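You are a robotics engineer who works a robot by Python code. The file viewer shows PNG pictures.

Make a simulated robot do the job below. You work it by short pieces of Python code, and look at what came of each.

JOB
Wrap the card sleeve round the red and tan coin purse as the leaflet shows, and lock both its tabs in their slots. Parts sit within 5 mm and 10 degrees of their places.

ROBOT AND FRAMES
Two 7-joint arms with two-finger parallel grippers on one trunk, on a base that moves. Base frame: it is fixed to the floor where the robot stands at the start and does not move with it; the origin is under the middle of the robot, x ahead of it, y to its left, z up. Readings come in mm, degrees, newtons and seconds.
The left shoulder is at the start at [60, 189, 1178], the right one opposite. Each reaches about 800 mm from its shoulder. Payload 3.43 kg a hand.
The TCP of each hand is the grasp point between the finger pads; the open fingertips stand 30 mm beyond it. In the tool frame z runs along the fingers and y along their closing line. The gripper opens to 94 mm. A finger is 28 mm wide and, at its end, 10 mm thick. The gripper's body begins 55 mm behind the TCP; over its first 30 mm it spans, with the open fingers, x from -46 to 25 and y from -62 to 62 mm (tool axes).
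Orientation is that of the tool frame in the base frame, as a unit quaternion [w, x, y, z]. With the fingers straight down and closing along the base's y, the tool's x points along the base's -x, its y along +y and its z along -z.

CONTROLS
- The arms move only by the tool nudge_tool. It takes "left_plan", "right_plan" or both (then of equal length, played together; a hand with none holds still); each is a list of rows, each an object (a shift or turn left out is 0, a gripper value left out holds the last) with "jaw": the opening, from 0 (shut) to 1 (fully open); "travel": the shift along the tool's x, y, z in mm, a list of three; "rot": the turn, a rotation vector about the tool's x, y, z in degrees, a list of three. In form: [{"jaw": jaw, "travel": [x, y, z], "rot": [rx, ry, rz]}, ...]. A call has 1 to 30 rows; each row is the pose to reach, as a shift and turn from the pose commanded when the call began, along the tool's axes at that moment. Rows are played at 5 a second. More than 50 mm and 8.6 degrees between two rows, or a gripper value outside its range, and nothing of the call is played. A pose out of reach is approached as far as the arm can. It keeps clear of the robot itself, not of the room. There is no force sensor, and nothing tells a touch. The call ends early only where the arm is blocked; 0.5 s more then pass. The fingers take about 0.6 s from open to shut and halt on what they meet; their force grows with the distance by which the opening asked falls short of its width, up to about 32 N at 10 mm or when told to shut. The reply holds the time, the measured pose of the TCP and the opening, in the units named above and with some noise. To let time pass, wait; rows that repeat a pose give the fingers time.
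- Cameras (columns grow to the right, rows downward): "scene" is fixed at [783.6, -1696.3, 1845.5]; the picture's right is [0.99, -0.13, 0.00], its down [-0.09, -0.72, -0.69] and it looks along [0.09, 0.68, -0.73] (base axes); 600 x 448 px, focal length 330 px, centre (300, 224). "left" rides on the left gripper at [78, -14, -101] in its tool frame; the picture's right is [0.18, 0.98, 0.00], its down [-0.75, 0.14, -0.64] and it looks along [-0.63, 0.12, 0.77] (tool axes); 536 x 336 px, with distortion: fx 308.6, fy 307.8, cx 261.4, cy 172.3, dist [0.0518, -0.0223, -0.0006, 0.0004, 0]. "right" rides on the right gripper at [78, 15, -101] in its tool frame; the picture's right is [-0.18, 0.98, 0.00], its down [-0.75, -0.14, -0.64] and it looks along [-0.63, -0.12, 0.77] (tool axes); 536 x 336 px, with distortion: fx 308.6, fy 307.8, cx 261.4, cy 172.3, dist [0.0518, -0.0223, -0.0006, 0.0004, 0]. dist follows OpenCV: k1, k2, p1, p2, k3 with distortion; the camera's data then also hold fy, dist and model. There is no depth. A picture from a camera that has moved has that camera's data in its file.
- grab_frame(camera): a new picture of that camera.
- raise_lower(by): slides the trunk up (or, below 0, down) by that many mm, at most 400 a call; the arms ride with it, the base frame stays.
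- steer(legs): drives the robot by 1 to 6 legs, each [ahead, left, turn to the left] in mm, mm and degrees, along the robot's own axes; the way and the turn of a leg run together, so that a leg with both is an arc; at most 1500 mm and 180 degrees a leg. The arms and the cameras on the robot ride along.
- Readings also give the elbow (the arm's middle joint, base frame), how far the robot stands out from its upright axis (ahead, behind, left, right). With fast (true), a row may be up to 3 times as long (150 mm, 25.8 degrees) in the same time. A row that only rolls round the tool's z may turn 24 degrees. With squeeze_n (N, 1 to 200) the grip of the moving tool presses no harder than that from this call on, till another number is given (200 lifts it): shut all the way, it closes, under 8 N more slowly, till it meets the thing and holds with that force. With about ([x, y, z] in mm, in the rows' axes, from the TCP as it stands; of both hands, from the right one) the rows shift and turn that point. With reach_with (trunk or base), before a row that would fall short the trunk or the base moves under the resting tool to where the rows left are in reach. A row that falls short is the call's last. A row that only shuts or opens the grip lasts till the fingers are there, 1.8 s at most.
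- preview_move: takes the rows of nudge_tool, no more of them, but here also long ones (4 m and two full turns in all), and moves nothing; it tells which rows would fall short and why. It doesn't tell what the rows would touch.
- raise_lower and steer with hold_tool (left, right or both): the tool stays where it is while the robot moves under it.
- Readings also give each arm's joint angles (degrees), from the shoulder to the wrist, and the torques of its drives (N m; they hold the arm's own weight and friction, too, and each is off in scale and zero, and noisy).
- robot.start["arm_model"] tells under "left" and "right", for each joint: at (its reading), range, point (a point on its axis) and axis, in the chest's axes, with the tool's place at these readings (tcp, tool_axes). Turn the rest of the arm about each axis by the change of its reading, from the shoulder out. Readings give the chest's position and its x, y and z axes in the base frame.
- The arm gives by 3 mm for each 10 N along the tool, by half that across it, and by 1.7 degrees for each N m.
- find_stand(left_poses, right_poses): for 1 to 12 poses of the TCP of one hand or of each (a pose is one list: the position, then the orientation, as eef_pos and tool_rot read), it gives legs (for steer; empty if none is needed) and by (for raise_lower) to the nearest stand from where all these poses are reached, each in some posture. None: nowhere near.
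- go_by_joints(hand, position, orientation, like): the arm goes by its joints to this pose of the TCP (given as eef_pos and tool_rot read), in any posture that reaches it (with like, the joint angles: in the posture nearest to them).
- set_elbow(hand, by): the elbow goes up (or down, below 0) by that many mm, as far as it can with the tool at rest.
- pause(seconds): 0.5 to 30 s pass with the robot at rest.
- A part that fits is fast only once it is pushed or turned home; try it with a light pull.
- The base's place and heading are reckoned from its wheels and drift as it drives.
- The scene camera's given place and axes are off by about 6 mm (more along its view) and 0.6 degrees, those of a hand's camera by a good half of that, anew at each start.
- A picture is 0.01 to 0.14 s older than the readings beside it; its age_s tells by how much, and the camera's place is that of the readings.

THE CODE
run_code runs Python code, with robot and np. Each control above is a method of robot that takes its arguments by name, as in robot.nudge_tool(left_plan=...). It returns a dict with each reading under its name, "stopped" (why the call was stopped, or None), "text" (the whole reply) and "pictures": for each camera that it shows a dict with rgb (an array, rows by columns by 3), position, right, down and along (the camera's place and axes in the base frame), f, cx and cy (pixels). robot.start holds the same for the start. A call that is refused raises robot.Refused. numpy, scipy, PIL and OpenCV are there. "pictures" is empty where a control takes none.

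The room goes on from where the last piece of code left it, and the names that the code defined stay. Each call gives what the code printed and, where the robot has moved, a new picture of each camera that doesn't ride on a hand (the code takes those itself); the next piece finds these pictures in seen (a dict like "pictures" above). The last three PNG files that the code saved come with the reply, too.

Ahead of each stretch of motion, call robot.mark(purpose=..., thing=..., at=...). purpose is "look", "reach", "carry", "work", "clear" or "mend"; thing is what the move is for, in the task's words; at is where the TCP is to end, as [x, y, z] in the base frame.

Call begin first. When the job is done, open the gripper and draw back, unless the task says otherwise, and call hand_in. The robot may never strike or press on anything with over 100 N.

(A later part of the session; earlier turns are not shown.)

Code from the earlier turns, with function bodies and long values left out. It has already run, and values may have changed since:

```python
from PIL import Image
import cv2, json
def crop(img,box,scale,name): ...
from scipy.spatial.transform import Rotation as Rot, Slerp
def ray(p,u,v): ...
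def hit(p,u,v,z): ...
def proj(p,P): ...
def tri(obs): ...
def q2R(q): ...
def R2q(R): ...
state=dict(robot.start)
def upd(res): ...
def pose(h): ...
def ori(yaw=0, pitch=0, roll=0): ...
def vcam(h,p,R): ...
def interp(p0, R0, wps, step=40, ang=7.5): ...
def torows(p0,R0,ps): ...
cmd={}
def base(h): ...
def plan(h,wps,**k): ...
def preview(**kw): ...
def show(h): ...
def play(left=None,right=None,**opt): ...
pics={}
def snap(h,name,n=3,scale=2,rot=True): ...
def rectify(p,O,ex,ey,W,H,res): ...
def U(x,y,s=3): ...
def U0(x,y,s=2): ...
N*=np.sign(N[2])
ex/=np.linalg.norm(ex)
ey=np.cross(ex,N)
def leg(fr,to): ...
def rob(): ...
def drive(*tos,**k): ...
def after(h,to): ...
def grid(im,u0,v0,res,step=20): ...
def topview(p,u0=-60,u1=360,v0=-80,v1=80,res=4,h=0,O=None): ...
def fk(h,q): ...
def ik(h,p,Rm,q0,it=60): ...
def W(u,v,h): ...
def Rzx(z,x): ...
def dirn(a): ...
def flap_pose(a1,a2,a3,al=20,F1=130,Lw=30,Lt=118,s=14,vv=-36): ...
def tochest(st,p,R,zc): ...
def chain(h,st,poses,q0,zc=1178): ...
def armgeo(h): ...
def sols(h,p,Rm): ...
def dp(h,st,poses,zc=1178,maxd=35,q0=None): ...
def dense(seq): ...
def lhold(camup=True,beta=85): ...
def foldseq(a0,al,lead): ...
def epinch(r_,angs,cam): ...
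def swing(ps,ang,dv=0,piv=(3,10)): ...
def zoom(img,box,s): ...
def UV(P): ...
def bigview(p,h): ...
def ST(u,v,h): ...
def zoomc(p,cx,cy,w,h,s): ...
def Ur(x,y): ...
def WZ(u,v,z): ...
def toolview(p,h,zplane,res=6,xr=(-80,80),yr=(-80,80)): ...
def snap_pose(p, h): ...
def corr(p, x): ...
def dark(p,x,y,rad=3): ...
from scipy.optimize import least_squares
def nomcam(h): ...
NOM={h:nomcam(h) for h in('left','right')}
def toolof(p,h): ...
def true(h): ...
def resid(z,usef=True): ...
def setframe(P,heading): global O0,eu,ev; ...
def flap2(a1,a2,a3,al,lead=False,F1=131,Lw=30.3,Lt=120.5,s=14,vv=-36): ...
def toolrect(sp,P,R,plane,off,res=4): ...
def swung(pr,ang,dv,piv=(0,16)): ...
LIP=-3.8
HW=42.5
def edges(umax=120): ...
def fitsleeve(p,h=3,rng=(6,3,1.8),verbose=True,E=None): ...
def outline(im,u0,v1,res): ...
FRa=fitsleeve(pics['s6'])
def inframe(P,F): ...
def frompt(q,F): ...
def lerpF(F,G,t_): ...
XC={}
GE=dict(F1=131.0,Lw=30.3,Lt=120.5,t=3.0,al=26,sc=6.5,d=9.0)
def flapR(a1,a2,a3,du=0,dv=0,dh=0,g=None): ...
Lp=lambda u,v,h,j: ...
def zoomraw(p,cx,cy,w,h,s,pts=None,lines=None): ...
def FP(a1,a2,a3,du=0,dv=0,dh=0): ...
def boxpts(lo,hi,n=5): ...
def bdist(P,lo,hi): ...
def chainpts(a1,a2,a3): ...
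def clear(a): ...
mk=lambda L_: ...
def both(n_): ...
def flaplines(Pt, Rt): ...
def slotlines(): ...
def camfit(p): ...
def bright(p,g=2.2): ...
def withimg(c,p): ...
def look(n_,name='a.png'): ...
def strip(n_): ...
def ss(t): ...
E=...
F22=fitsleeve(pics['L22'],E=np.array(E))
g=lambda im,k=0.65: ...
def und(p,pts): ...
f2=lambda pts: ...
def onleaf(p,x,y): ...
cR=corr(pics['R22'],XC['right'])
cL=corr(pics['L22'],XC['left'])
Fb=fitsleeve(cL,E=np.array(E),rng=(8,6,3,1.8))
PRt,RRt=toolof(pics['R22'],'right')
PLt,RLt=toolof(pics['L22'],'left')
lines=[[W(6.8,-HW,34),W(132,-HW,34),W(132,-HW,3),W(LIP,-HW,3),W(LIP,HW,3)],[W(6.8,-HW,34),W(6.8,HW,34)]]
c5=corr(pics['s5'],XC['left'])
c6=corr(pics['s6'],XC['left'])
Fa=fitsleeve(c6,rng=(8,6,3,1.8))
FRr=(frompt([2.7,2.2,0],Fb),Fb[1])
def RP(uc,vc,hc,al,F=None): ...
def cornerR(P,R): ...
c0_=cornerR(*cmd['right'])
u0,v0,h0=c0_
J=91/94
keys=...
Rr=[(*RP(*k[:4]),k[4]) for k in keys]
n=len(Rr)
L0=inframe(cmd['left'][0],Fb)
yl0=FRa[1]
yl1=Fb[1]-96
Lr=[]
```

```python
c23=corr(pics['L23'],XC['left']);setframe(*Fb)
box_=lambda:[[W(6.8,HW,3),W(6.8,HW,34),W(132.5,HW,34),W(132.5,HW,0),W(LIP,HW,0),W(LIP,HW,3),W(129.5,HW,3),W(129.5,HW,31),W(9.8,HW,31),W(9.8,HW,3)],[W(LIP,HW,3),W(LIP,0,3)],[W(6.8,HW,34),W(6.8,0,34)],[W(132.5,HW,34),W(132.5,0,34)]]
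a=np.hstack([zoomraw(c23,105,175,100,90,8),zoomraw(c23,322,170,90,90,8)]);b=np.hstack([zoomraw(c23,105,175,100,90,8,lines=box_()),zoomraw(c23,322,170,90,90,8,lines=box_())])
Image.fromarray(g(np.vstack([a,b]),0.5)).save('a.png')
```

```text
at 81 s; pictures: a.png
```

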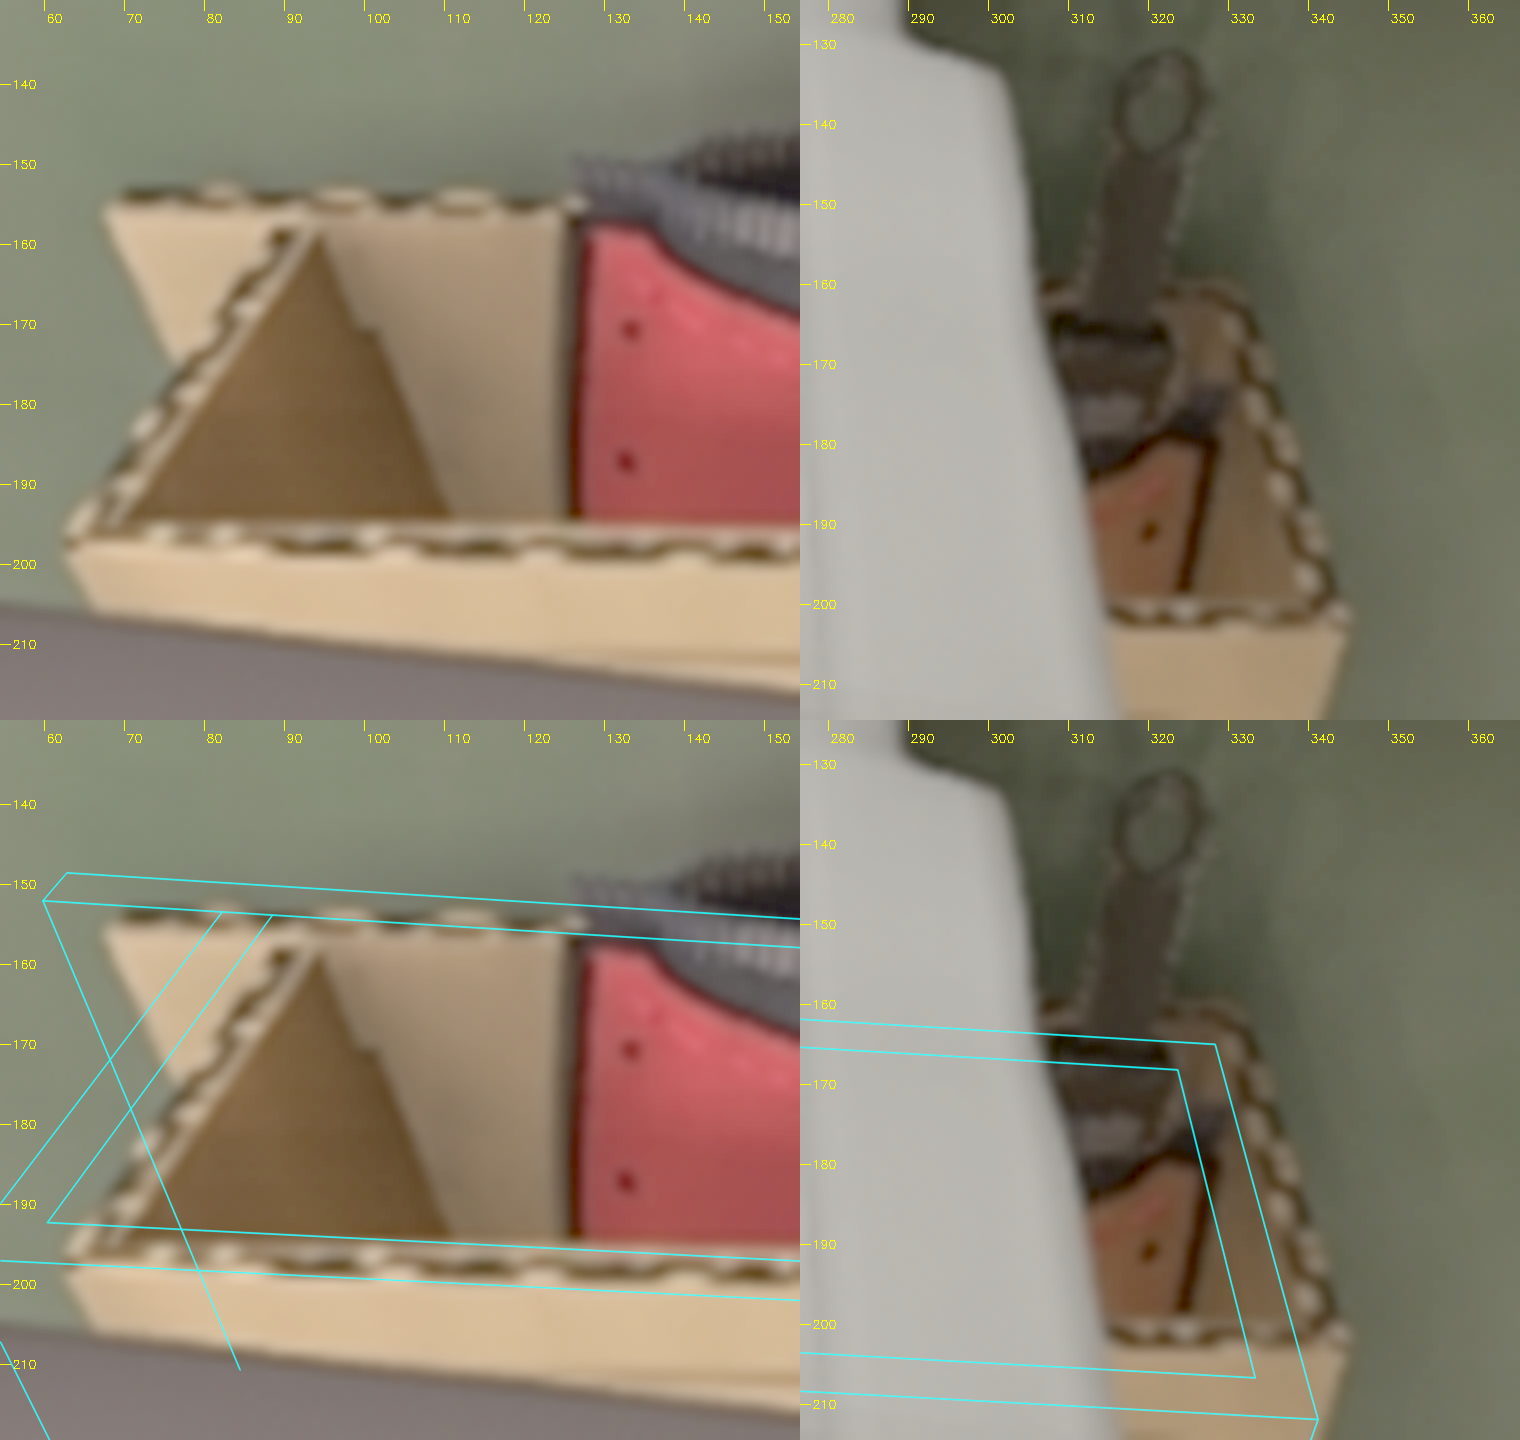

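```python
obs23=[((67.5,155.5),'lip'),((62.3,197.6),'nt'),((345,202.7),'ft'),((332,160),'fb'),((94.5,158.3),'fi')]
def fitbox(c,obs,F0):
    def res_(x):
        F=(frompt([x[0],x[1],0],F0),F0[1]+x[2]);Lf,Ht,sh=x[3:6]
        P_={'lip':(LIP,HW,3),'nt':(6.8+sh,HW,Ht),'ft':(Lf+sh,HW,Ht),'fb':(Lf,HW,0),'fi':(9.8,HW,3)}
        return np.concatenate([proj(c,frompt(P_[k],F))[0]-px for px,k in obs])
    s=least_squares(res_,[0,0,0,132,34,0]);x=s.x;print('fit',x,'res',np.round(s.fun,1))
    return (frompt([x[0],x[1],0],F0),F0[1]+x[2]),x
F23,x23=fitbox(c23,obs23,Fb)
for nm,px in [('zip end',(126,149)),('ring',(321.3,137.3)),('far tape end',(330,172.5)),('near red corner',(127.5,157.5)),('far tan corner',(328,179.5))]:
    print(nm,[(hh,inframe(hit(c23,*px,730+hh),F23)[:2].round(1).tolist()) for hh in (2,4,8,11,14)])
# triangulate with the view from the lip end
for nm,a22,a23 in [('zip end',(280.8,155.6),(126,149)),('ring',(266.6,223.8),(321.3,137.3))]:
    def res_(q): return np.r_[proj(cL,frompt(q,Fb))[0]-a22,proj(c23,frompt(q,F23))[0]-a23]
    s=least_squares(res_,[70,55,8]);print(nm,s.x,s.fun)
print('L tcp in F23',inframe(toolof(pics['L23'],'left')[0],F23),'cmd',inframe(cmd['left'][0],F23))
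cR23=corr(pics['R23'],XC['right'])
for nm,px,hh in [('top near',(536-1110/3,336-588/3),34),('top far',(536-178/3,336-786/3),34),('top near edge',(536-1200/3,336-1005/3),34),('top far edge',(536-213/3,336-1005/3),34)]:
    print(nm,inframe(hit(cR23,px[0]-0.5,px[1]-0.5,730+hh),FRr))
```

```text
fit [  4.6  -2.5   2.6 130.9  31.7   0.6] res [-0.2  1.3 -0.4 -0.6  0.4  0.2 -0.5 -0.   0.7 -0.8]
zip end [(2, [25.9, 47.7]), (4, [26.9, 49.1]), (8, [29.0, 52.0]), (11, [30.5, 54.2]), (14, [32.0, 56.4])]
ring [(2, [122.8, 57.8]), (4, [122.3, 59.1]), (8, [121.3, 61.7]), (11, [120.5, 63.6]), (14, [119.8, 65.6])]
far tape end [(2, [131.0, 35.5]), (4, [130.3, 37.2]), (8, [129.1, 40.5]), (11, [128.1, 43.0]), (14, [127.2, 45.4])]
near red corner [(2, [25.4, 42.3]), (4, [26.4, 43.9]), (8, [28.4, 46.9]), (11, [30.0, 49.2]), (14, [31.5, 51.5])]
far tan corner [(2, [130.8, 30.5]), (4, [130.1, 32.3]), (8, [128.9, 35.7]), (11, [127.9, 38.3]), (14, [127.0, 40.9])]
zip end [30.3 53.5 10.4] [ 0.9 -0.6  0.3  0.5]
ring [122.3  59.2   4.5] [ 0.6 -0.6  0.2  0.3]
L tcp in F23 [92.1 65.7 30.4] cmd [92.4 64.3 32.3]
top near [ 13.  -44.9  34. ]
top far [135.  -39.3  34. ]
top near edge [ 9.7 13.2 34. ]
top far edge [134.  -12.5  34. ]
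at 81 s; pictures: none, as the robot has not moved
```

```python
pn=hit(cR23,536-1110/3-0.5,336-588/3-0.5,762.5);pf=hit(cR23,536-178/3-0.5,336-786/3-0.5,762.5);print(np.linalg.norm(pf-pn))
hdR=np.degrees(np.arctan2(*(pf-pn)[[1,0]]));mid=(pn+pf)/2;mid[2]=730
FRr=(mid-Rot.from_euler('z',hdR,degrees=True).apply([69.3,-HW,0]),hdR);print(FRr,F23,inframe(FRr[0],F23))
cn=cornerR(*cmd['right']);print('R corner cmd',cn,'true',cornerR(*toolof(pics['R23'],'right')),'near corner',inframe(pn,FRr))
Ra_=cmd['right'][1];tg=RP(51.7,-34.4,18.1,52)
Rr=plan('right',[(*tg,None,4)]);Rr+= [Rr[-1]]*2
Lc=inframe(cmd['left'][0],F23);RLc=cmd['left'][1]
Lr=[(frompt(Lc+[0,d,0.8],F23),RLc,None) for d in (-0.5,-1.5,-2.6,-3.7,-4.7,-5.5)]
robot.mark(purpose="mend",thing="red and tan coin purse (slid in the sleeve)",at=[float(x) for x in Lr[-1][0]])
tq0=(np.array(state['left_joint_torques']) if 'left_joint_torques' in state else None);print([k for k in state if 'torq' in k])
play(left=Lr,right=Rr)
both(24)
print('R corner',cornerR(*toolof(pics['R24'],'right')),'L',inframe(toolof(pics['L24'],'left')[0],F23),'cmd',inframe(cmd['left'][0],F23))
```

```text
123.63142910810195
(array([652.7, -59.2, 730. ]), np.float64(41.17105845988784)) (array([653.2, -61.4, 730. ]), np.float64(41.17418606824564)) [1.1 2.1 0. ]
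R corner cmd [ 46.2 -36.5  18.3] true [ 46.4 -36.   18. ] near corner [  7.5 -42.5  32.5]
['left_joint torques', 'right_joint torques']
left [683.   44.8 761.4] z [  -0.3    0.4 -100. ] y [84.2 53.9 -0. ] w 0.0 q [44.6, 27.1, 39.3, 82.4, -0.6, 30.9, -125.9]
   err [-1.1  1.1 -1.7] [0.2 0.1 0.1]
right [733.5 -73.4 762.6] z [-40.2  46.  -79.2] y [75.5 65.6 -0.2] w 91.4 q [-52.3, 55.9, 30.5, 43.6, -127.1, -38.7, -93.7]
   err [-0.  -0.4 -0.7] [-0.3 -0.1 -0.2]
R corner [ 51.9 -33.1  17.1] L [93.1 60.3 32.1] cmd [92.4 58.8 33.1]
at 82 s; pictures: scene, L24.png, R24.png
```

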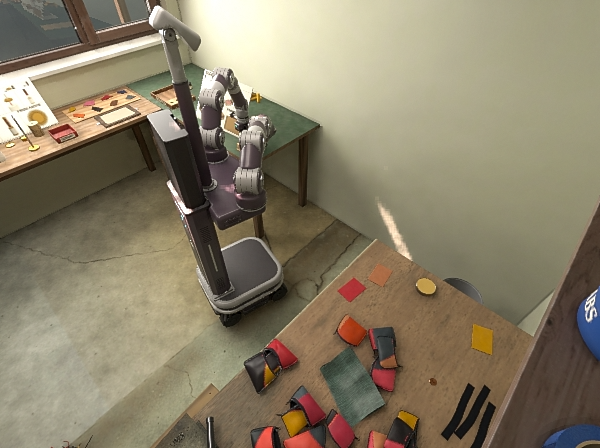

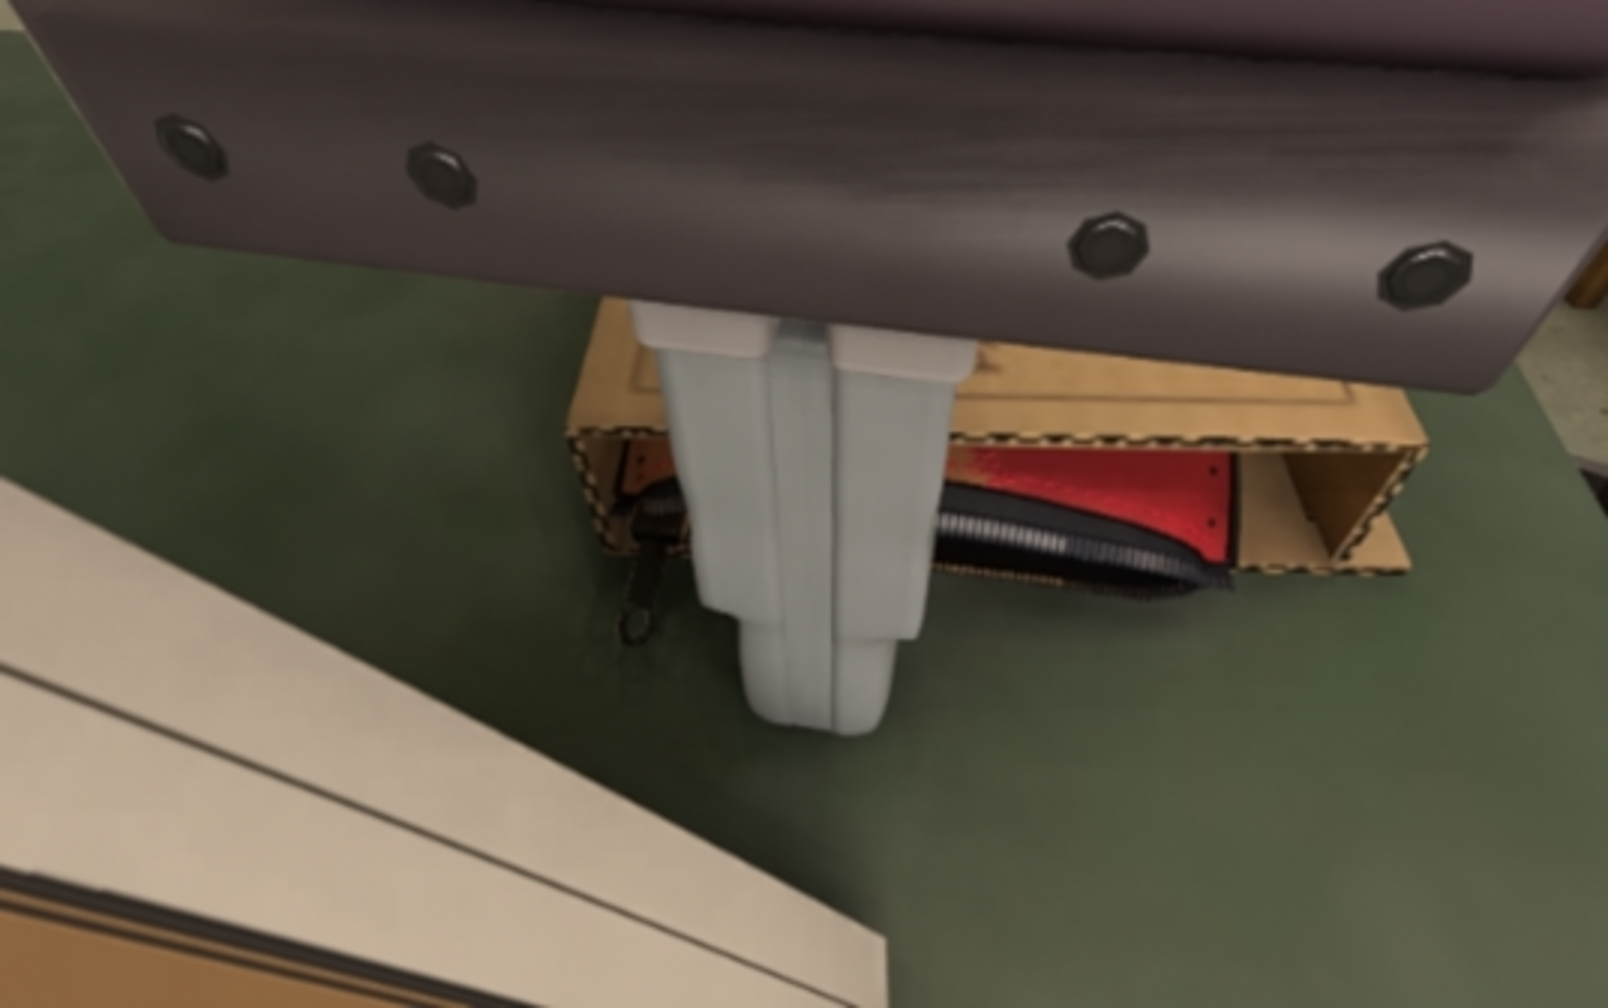

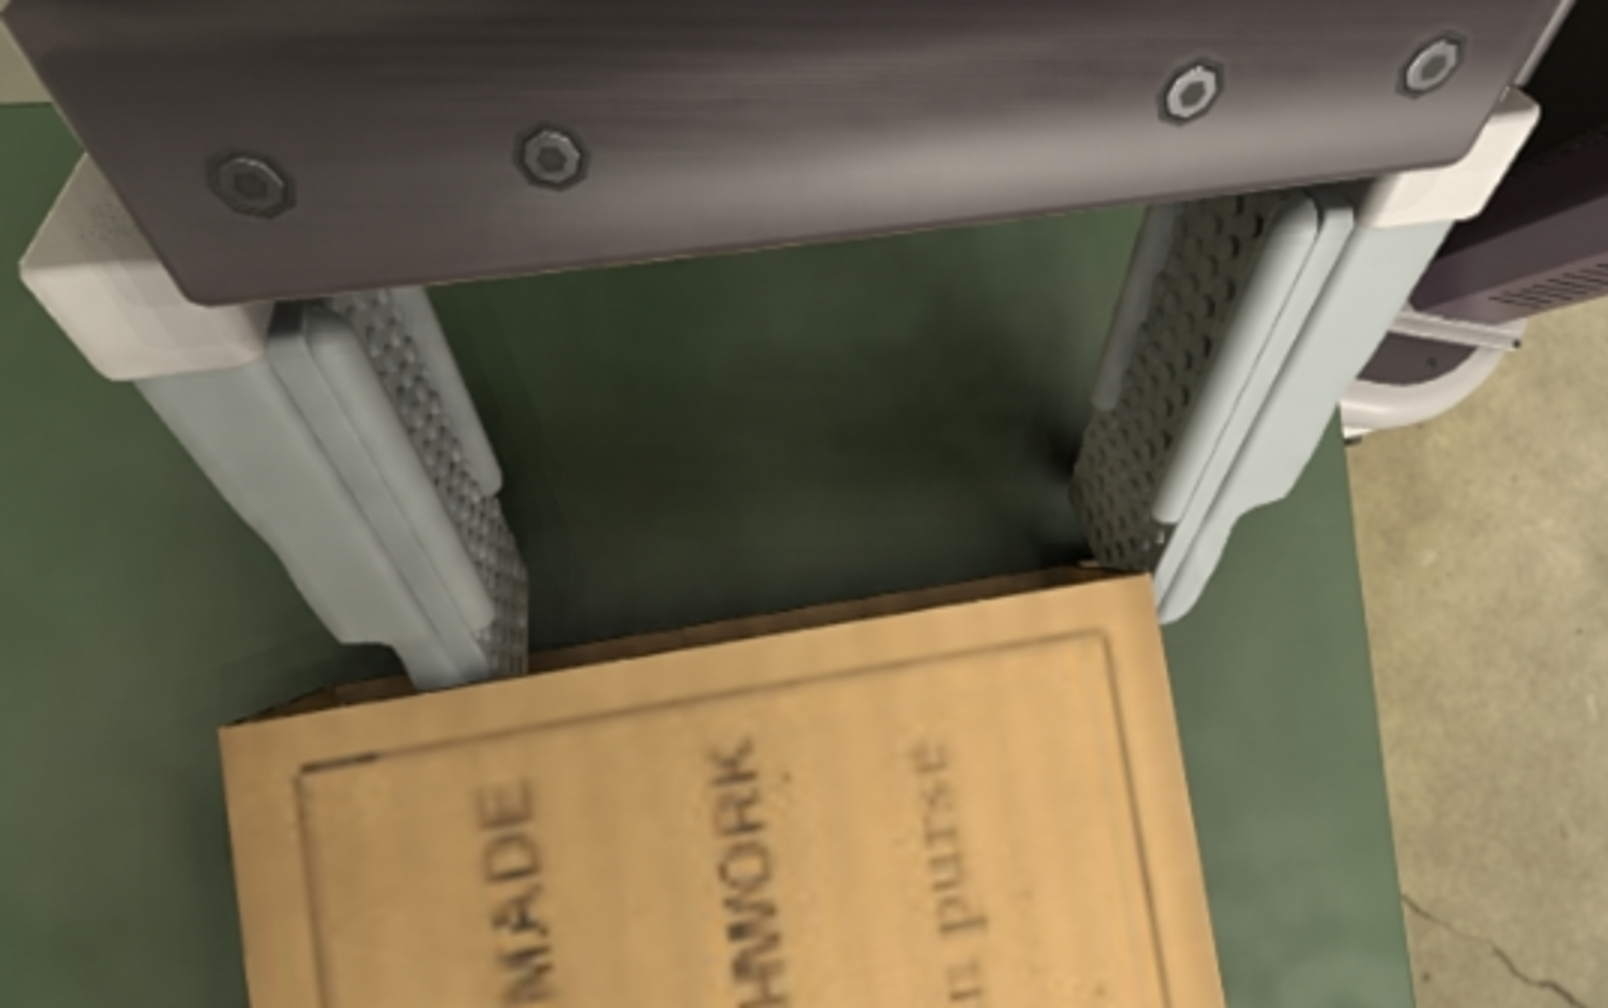

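```python
def lk(a,b,px,guess,win=17):
    ga=cv2.cvtColor(g(a,0.5),cv2.COLOR_RGB2GRAY);gb=cv2.cvtColor(g(b,0.5),cv2.COLOR_RGB2GRAY);K=6;r=win//2;m=14
    A=cv2.resize(cv2.getRectSubPix(ga.astype(np.float32),(win,win),tuple(map(float,px))),None,fx=K,fy=K,interpolation=cv2.INTER_CUBIC)
    B=cv2.resize(cv2.getRectSubPix(gb.astype(np.float32),(win+2*m,win+2*m),tuple(map(float,guess))),None,fx=K,fy=K,interpolation=cv2.INTER_CUBIC)
    s=cv2.matchTemplate(B,A,cv2.TM_CCOEFF_NORMED);_,mx,_,loc=cv2.minMaxLoc(s)
    return np.array(guess)+np.array(loc)/K-m,mx
SF={'lip':((69,156),3),'nt':((65,197),32),'ft':((342,201),32),'fb':((331,162),1)}
PF={'dot':((133.3,170.8),12),'zipend':((128,152),10.4),'ring':((321.3,137.3),4.5),'teeth':((180,165),15)}
def track(n_):
    c=corr(pics['L%d'%n_],XC['left']);out={}
    for k,(px,hh) in {**SF,**PF}.items():
        X=hit(c23,*px,730+hh);gs=proj(c,X)[0];p2,sc=lk(c23['rgb'],c['rgb'],px,gs,13 if k in('dot','ring') else 15)
        out[k]=(inframe(X,F23),inframe(hit(c,*p2,730+hh),F23),sc)
    A=np.array([out[k][0][:2] for k in SF]);B=np.array([out[k][1][:2] for k in SF])
    a_=A-A.mean(0);b_=B-B.mean(0);th=np.arctan2((a_[:,0]*b_[:,1]-a_[:,1]*b_[:,0]).sum(),(a_*b_).sum());Rz=np.array([[np.cos(th),-np.sin(th)],[np.sin(th),np.cos(th)]])
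    print('sleeve moved',(B-A).round(1).tolist(),'rot',np.degrees(th).round(2),[round(out[k][2],2) for k in SF])
    for k in PF:
        q=Rz.T@(out[k][1][:2]-B.mean(0))+A.mean(0);print(' ',k,'in sleeve',q.round(1),'shift',(q-out[k][0][:2]).round(1),round(out[k][2],2))
    print('  L tcp',inframe(toolof(pics['L%d'%n_],'left')[0],F23),'R corner',cornerR(*toolof(pics['R%d'%n_],'right')))
track(24)
# table reference: leaflet corner
for n_ in(23,24):
    c=corr(pics['L%d'%n_],XC['left']);px=(536-885/3-.5,336-892/3-.5) if n_==23 else lk(c23['rgb'],c['rgb'],(536-885/3-.5,336-892/3-.5),(241,23))[0];print(inframe(hit(c,*px,730),F23))
cR24=corr(pics['R24'],XC['right'])
print([inframe(hit(cR24,536-x/3-.5,336-y/3-.5,762.5),FRr) for x,y in[(1152,573),(219,728)]])
print(state['left_joint torques'],state['right_joint torques'])
```

```text
sleeve moved [[0.4, -1.2], [0.3, -1.3], [1.2, -0.6], [1.3, -0.4]] rot 0.33 [1.0, 0.99, 0.95, 0.88]
  dot in sleeve [31.  42.1] shift [-0.3  0.2] 0.99
  zipend in sleeve [30.5 52.1] shift [-0.2  0. ] 0.96
  ring in sleeve [122.6  59.4] shift [ 0.4 -0. ] 0.69
  teeth in sleeve [55.4 48.9] shift [0.1 0.2] 0.99
  L tcp [93.1 60.3 32.1] R corner [ 51.9 -33.1  17.1]
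[ 83.7 102.1   0. ]
[ 84.5 101.9   0. ]
[array([  7.2, -42.6,  32.5]), array([131. , -42.1,  32.5])]
[-0.87, -11.52, -9.75, -6.21, -0.16, -0.12, 0.14] [-0.15, -16.04, -10.83, -4.98, 0.53, 0.09, 0.0]
at 82 s; pictures: none, as the robot has not moved
```

```python
Image.fromarray(np.vstack([np.hstack([g(zoomraw(pics[k],155,150,110,190,4),0.6),g(zoomraw(pics[k],365,150,110,190,4),0.6)]) for k in('s4','s5')])).save('a.png')
nomL=corr(NOM['left'],XC['left'])
for w_ in (70,75,80,85,94):
    print(w_,proj(nomL,[[13.7,-w_/2,30],[13.7,w_/2,30],[-13.7,-w_/2,30],[-13.7,w_/2,30]]).round(1).tolist())
print('L tcp at s4',inframe(toolof(pics['s4'],'left')[0],Fa),Rot.from_euler('z',-Fa[1],degrees=True).apply(toolof(pics['s4'],'left')[1].apply([0,1,0])))
```

```text
70 [[185.1, 79.1], [339.6, 106.0], [183.8, 132.2], [321.2, 153.2]]
75 [[179.2, 78.1], [344.8, 106.8], [178.6, 131.3], [325.8, 153.9]]
80 [[173.2, 77.0], [350.0, 107.7], [173.3, 130.5], [330.5, 154.6]]
85 [[167.2, 75.9], [355.2, 108.6], [168.0, 129.7], [335.1, 155.3]]
94 [[156.4, 73.9], [364.5, 110.1], [158.5, 128.2], [343.4, 156.5]]
L tcp at s4 [71.6  9.  33.2] [ 0.1  1.  -0. ]
at 82 s; pictures: a.png
```

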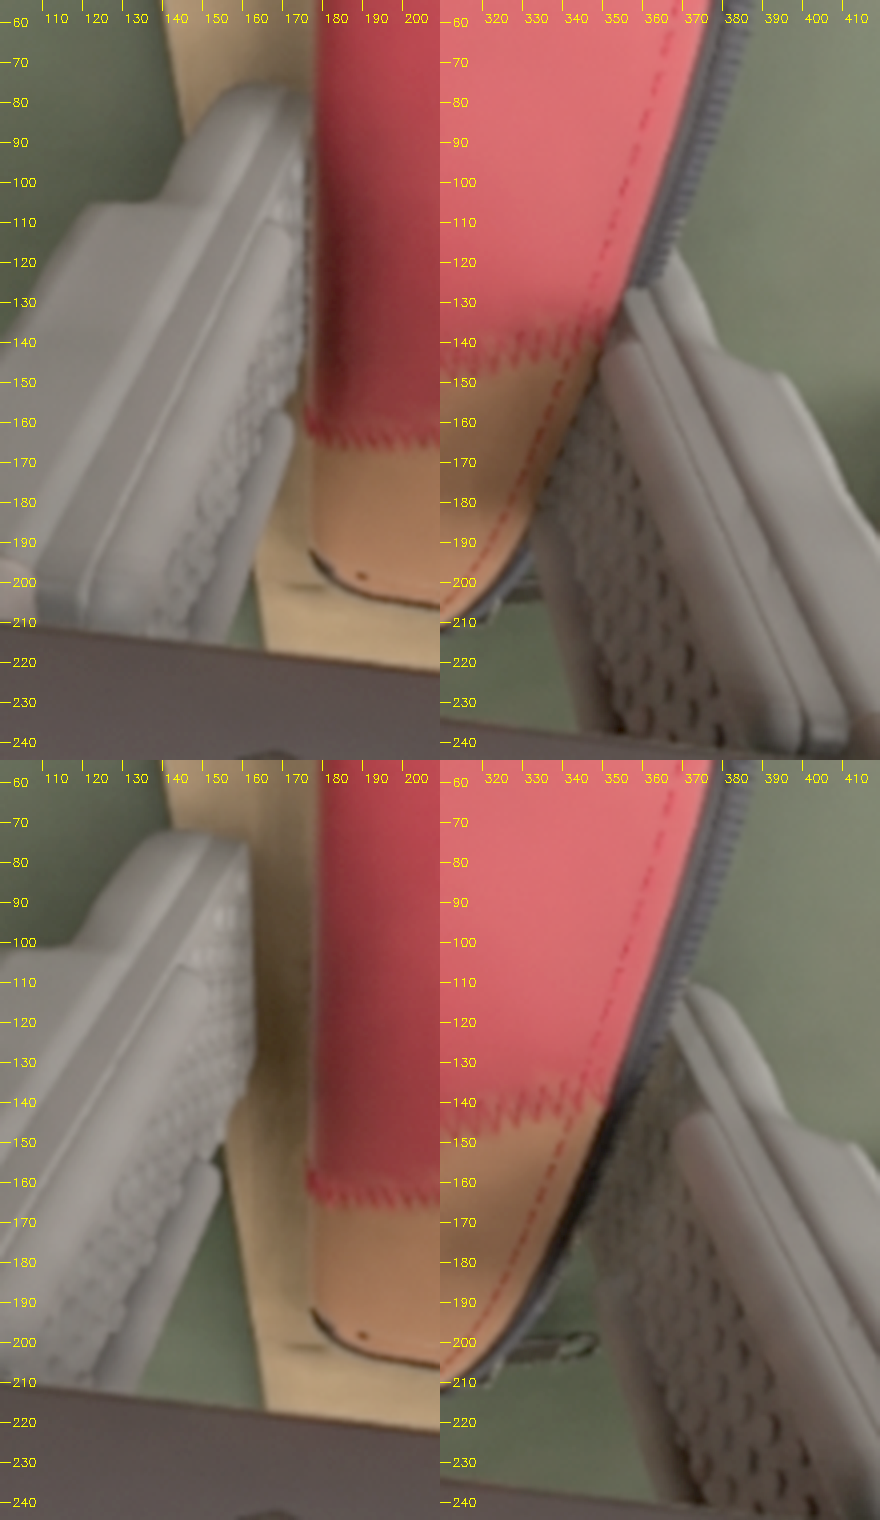

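```python
Lc=inframe(cmd['left'][0],F23);RLc=cmd['left'][1]
Lr=[(frompt(Lc+d,F23),RLc,None) for d in ([-4,0.3,0],[-9,0.3,0],[-12,-0.4,0],[-12.5,-1.5,0])]
robot.mark(purpose="mend",thing="red and tan coin purse (slid in the sleeve)",at=[float(x) for x in Lr[-1][0]])
play(left=Lr)
both(25);track(25)
c=corr(pics['L25'],XC['left']);gs=proj(c,frompt([84,102,0],F23))[0];print(inframe(hit(c,*lk(c23['rgb'],c['rgb'],(536-885/3-.5,336-892/3-.5),gs)[0],730),F23))
print(state['left_joint torques'],state['right_joint torques'])
```

```text
left [675.2  35.9 760.8] z [  -0.3    0.6 -100. ] y [84.2 53.9  0.1] w 0.0 q [45.3, 25.1, 40.5, 84.8, -0.6, 29.2, -126.5]
   err [-0.4  1.5 -2.3] [0.4 0.2 0.1]
sleeve moved [[-0.6, -0.5], [-0.7, -0.9], [0.8, -0.4], [1.7, 0.1]] rot 0.23 [1.0, 0.98, 0.95, 0.68]
  dot in sleeve [30.7 41.9] shift [-0.6 -0. ] 0.98
  zipend in sleeve [30.1 52.1] shift [-0.6  0. ] 0.95
  ring in sleeve [123.   59.6] shift [0.8 0.2] 0.72
  teeth in sleeve [55.6 48.9] shift [0.2 0.2] 0.99
  L tcp [80.1 59.8 32.3] R corner [ 51.8 -33.   17.1]
[ 84.7 102.9   0. ]
[-1.21, -11.28, -9.08, -6.03, -0.19, -0.02, -0.01] [-0.17, -15.84, -10.76, -5.03, 0.53, 0.05, 0.01]
at 83 s; pictures: scene, L25.png, R25.png
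```

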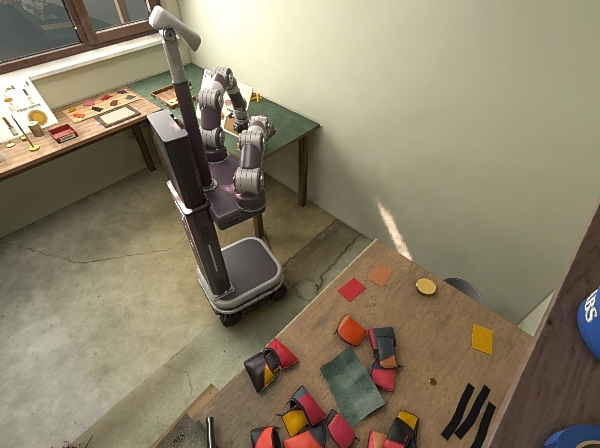

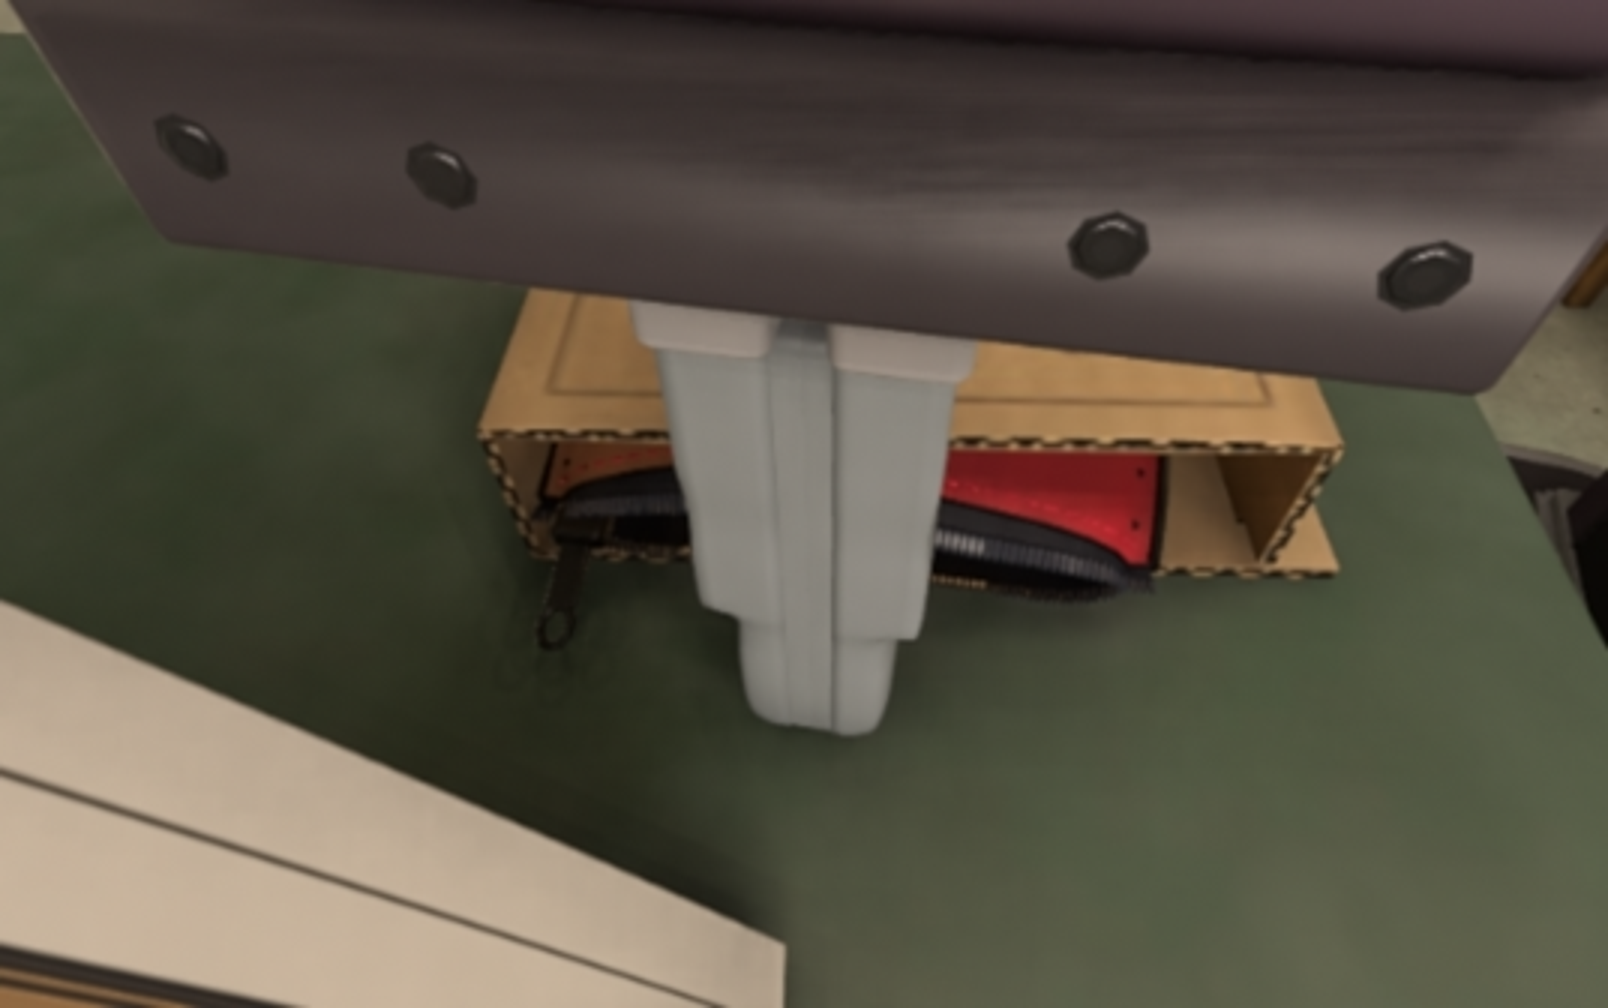

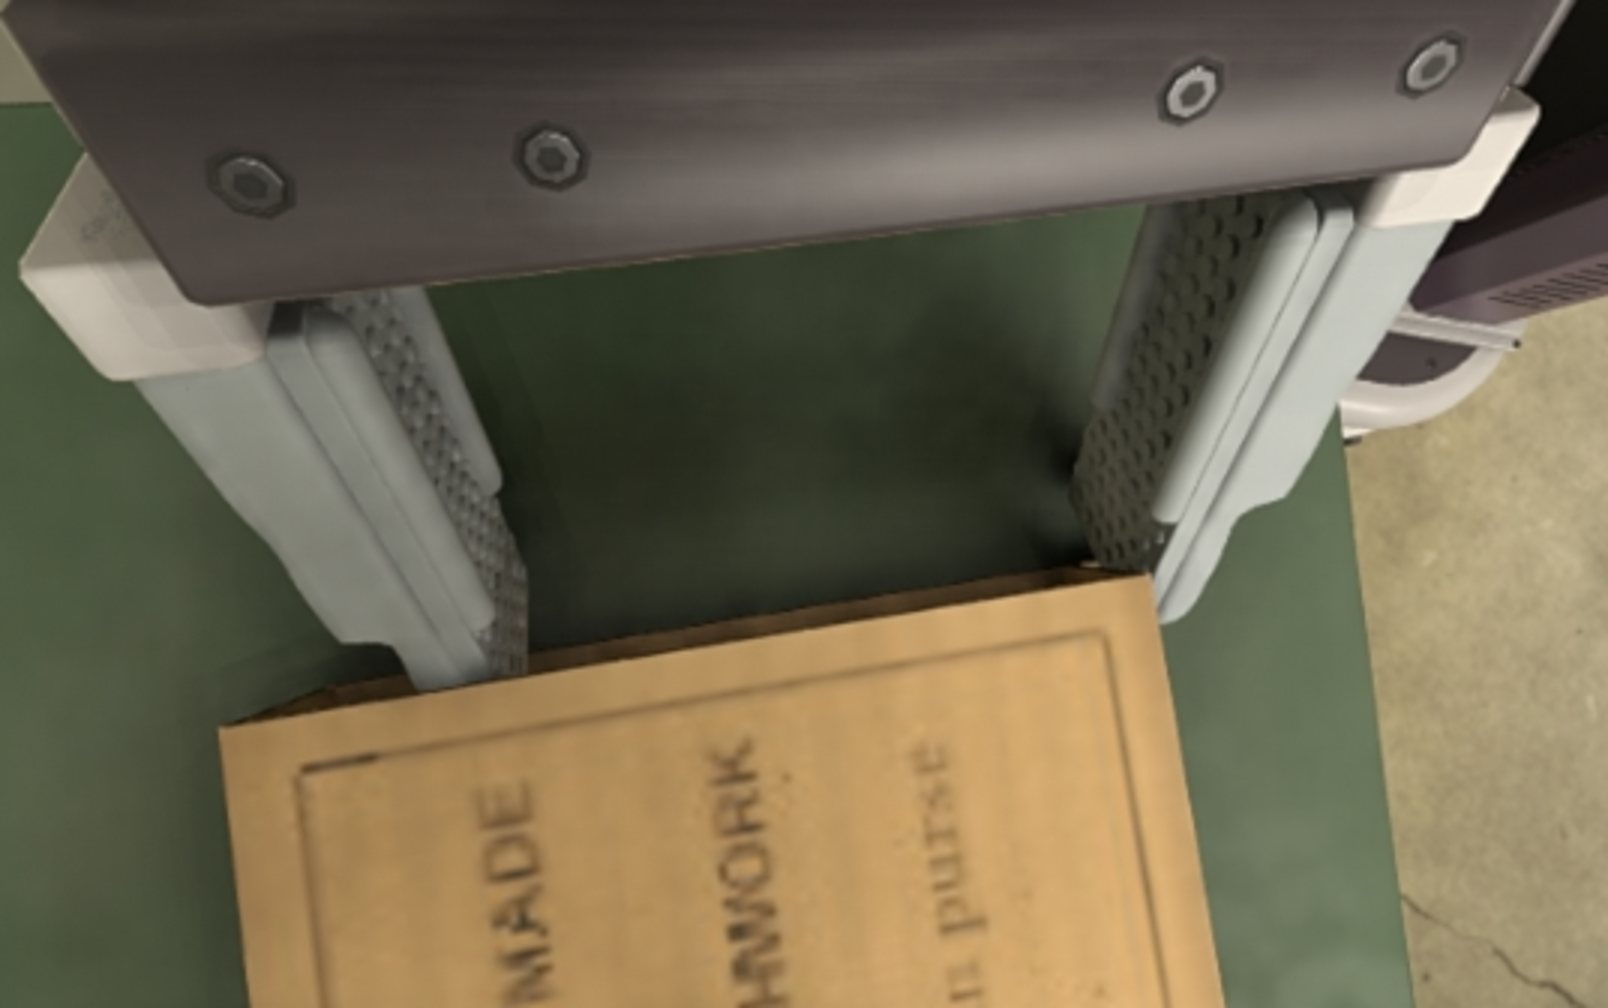

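```python
Lc=inframe(cmd['left'][0],F23)
Lr=[(frompt(Lc+d,F23),RLc,None) for d in ([0,-1,0.3],[0,-2,0.5])]
play(left=Lr)
both(26);track(26)
def dif(h,a,b,pts):
    return [ (lk(pics[h+str(a)]['rgb'],pics[h+str(b)]['rgb'],p_,p_)[0]-p_).round(1).tolist() for p_ in pts]
print('R cam: box corners, table edge, base',dif('R',25,26,[(152,145),(462,93),(88,203),(55,232)]))
print('L cam: sleeve, purse, leaflet',dif('L',25,26,[(91,146),(90,188),(374,190),(157,161),(153,142),(350,126),(274,21)]))
print(state['left_joint torques'],state['right_joint torques'])
```

```text
left [675.3  35.2 762.7] z [  -0.3    0.6 -100. ] y [84.2 53.9  0.1] w 0.0 q [45.0, 24.9, 40.6, 85.0, -0.6, 29.2, -126.2]
   err [-1.7  2.4 -0.9] [0.4 0.2 0.1]
sleeve moved [[-0.0, -2.4], [-0.1, -2.3], [-0.1, -2.0], [0.8, -2.1]] rot 0.14 [0.99, 0.98, 0.93, 0.75]
  dot in sleeve [31.2 42. ] shift [-0.1  0.2] 0.97
  zipend in sleeve [30.5 52.1] shift [-0.2  0.1] 0.94
  ring in sleeve [122.3  59.5] shift [0.2 0.1] 0.75
  teeth in sleeve [55.8 49.2] shift [0.4 0.5] 0.99
  L tcp [79.7 56.9 31.9] R corner [ 52.  -33.6  17. ]
R cam: box corners, table edge, base [[-1.0, 2.2], [2.3, 1.8], [-0.2, 0.2], [-0.3, 0.2]]
L cam: sleeve, purse, leaflet [[1.2, -1.3], [1.0, -2.3], [0.0, -1.7], [0.8, -1.8], [0.7, -1.8], [0.0, -1.5], [-0.7, -6.7]]
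[-1.86, -11.25, -9.17, -4.84, 0.06, 0.21, 0.02] [-1.39, -16.73, -11.08, -5.43, 0.75, 0.02, -0.06]
at 84 s; pictures: scene, L26.png, R26.png
```

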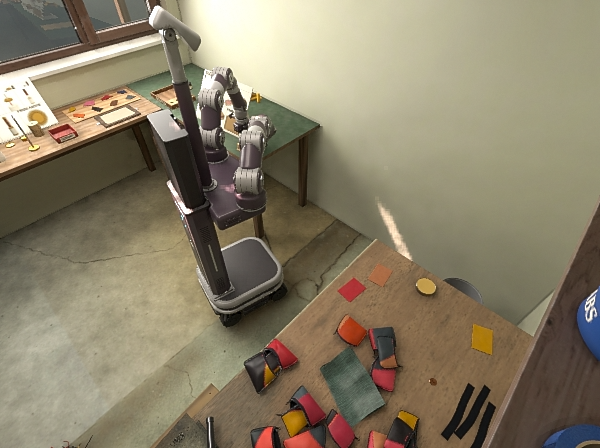

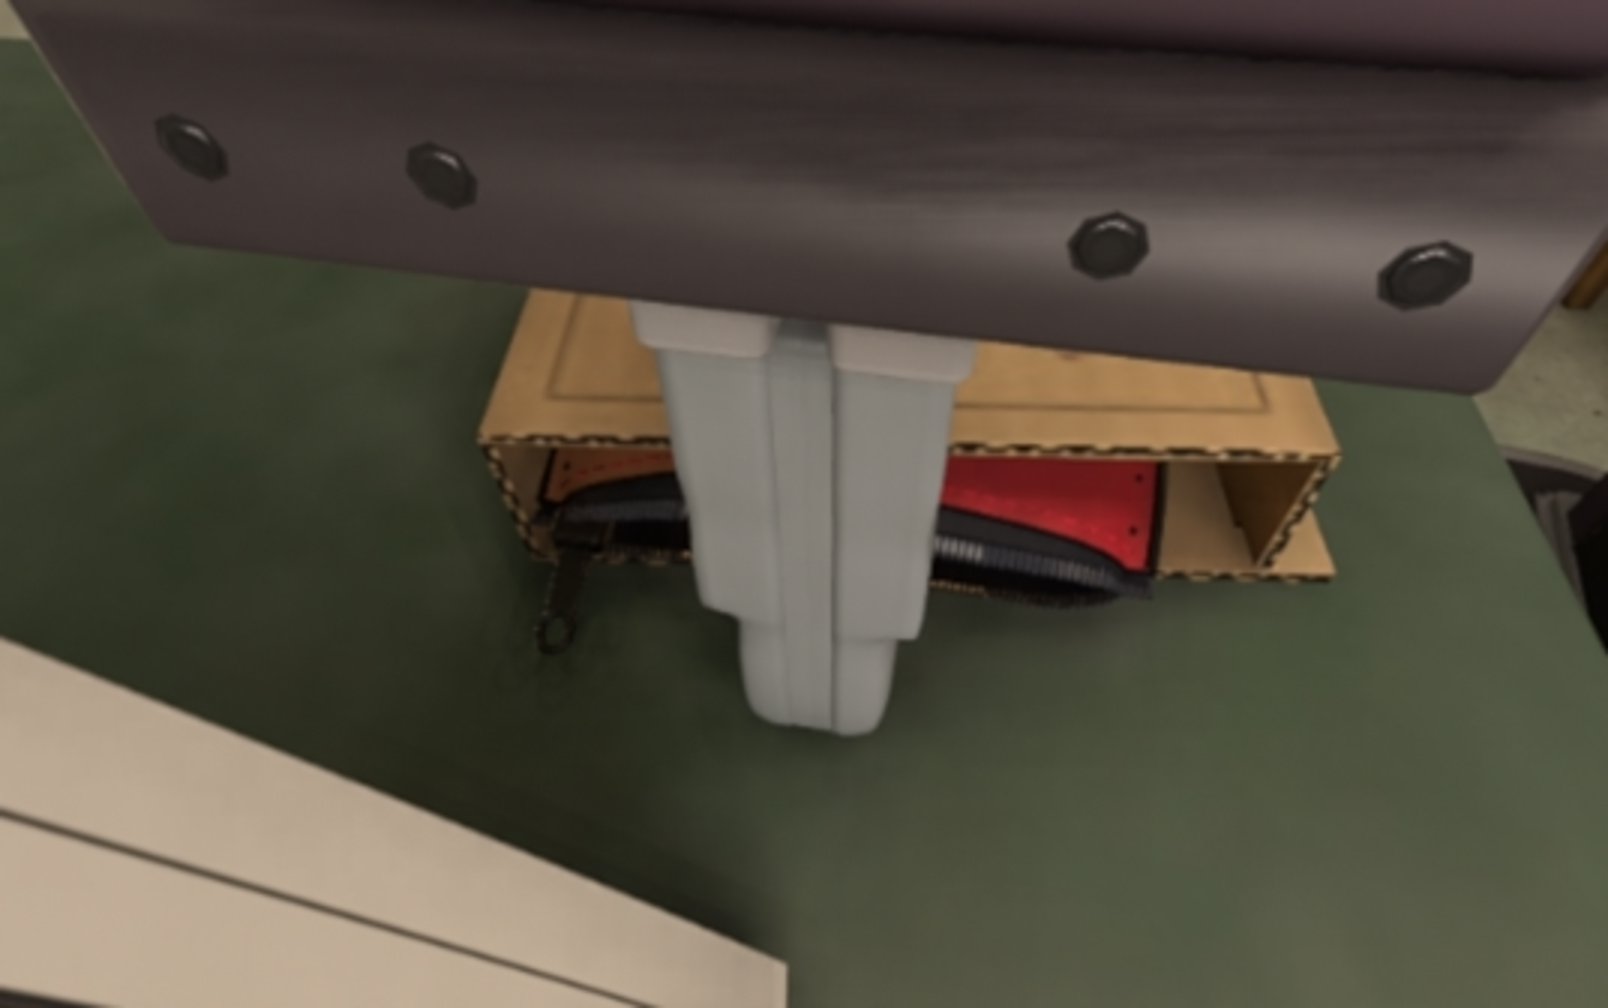

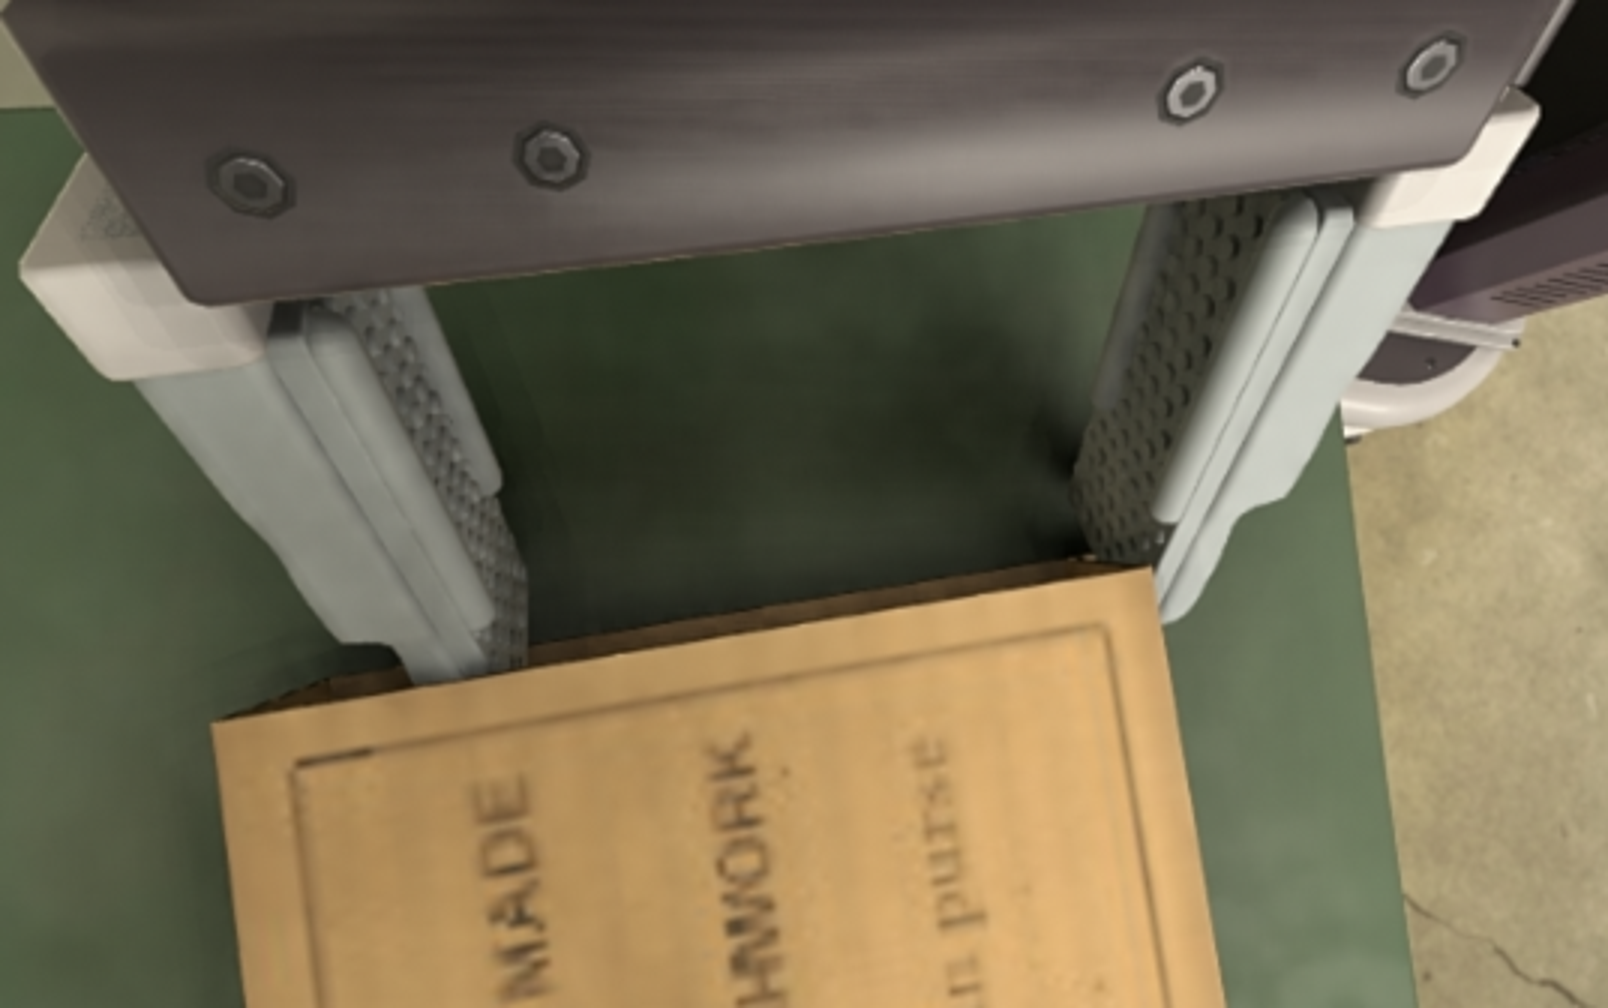

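```python
PLc,RLc=cmd['left'];cor=PLc+RLc.apply([-13.7,0,30]);print('corner cmd',inframe(cor,F23))
Lr=[]
for t in (0.35,0.7,1.0):
    Rn=ori(Fb[1]-96+4*t,6*t);Lr.append((cor+Rot.from_euler('z',F23[1],degrees=True).apply([0,-0.3*t,2.0*t])-Rn.apply([-13.7,0,30]),Rn,None))
print([inframe(Lr[-1][0]+Lr[-1][1].apply(q),F23) for q in ([-13.7,0,30],[13.7,0,30],[-13.7,0,0],[78,-14,-101])])
play(left=Lr)
both(27);track(27)
print('R cam: box corners, table edge, base',dif('R',25,27,[(152,145),(462,93),(88,203),(55,232)]))
print(state['left_joint torques'],state['right_joint torques'])
```

```text
corner cmd [77.9 41.8  3.6]
[array([77.9, 41.5,  5.6]), array([80.1, 68.6,  2.7]), array([78.1, 44.6, 35.4]), array([ 72.4, 147.2, 126.3])]
left [674.1  34.6 761.1] z [  5.5  -8.1 -99.5] y [80.3 59.6 -0.4] w 0.0 q [47.9, 27.5, 38.8, 82.6, 8.0, 34.7, -132.4]
   err [-0.5  0.1 -2.9] [0.1 0.4 0. ]
sleeve moved [[0.2, -1.7], [-0.0, -1.2], [0.4, 0.5], [1.4, -0.5]] rot 0.66 [0.99, 0.97, 0.98, 0.67]
  dot in sleeve [31.1 42. ] shift [-0.2  0.1] 0.96
  zipend in sleeve [30.5 52.5] shift [-0.2  0.4] 0.9
  ring in sleeve [122.5  59.4] shift [ 0.3 -0. ] 0.8
  teeth in sleeve [55.8 48.7] shift [0.5 0.1] 0.99
  L tcp [79.7 60.8 32.2] R corner [ 51.9 -33.   17.1]
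R cam: box corners, table edge, base [[-1.8, 4.2], [3.8, 1.8], [-0.2, 0.2], [-0.3, 0.0]]
[-0.96, -11.78, -9.31, -6.33, -0.13, -0.02, 0.08] [0.02, -16.07, -10.75, -5.12, 0.53, 0.01, 0.0]
at 85 s; pictures: scene, L27.png, R27.png
```

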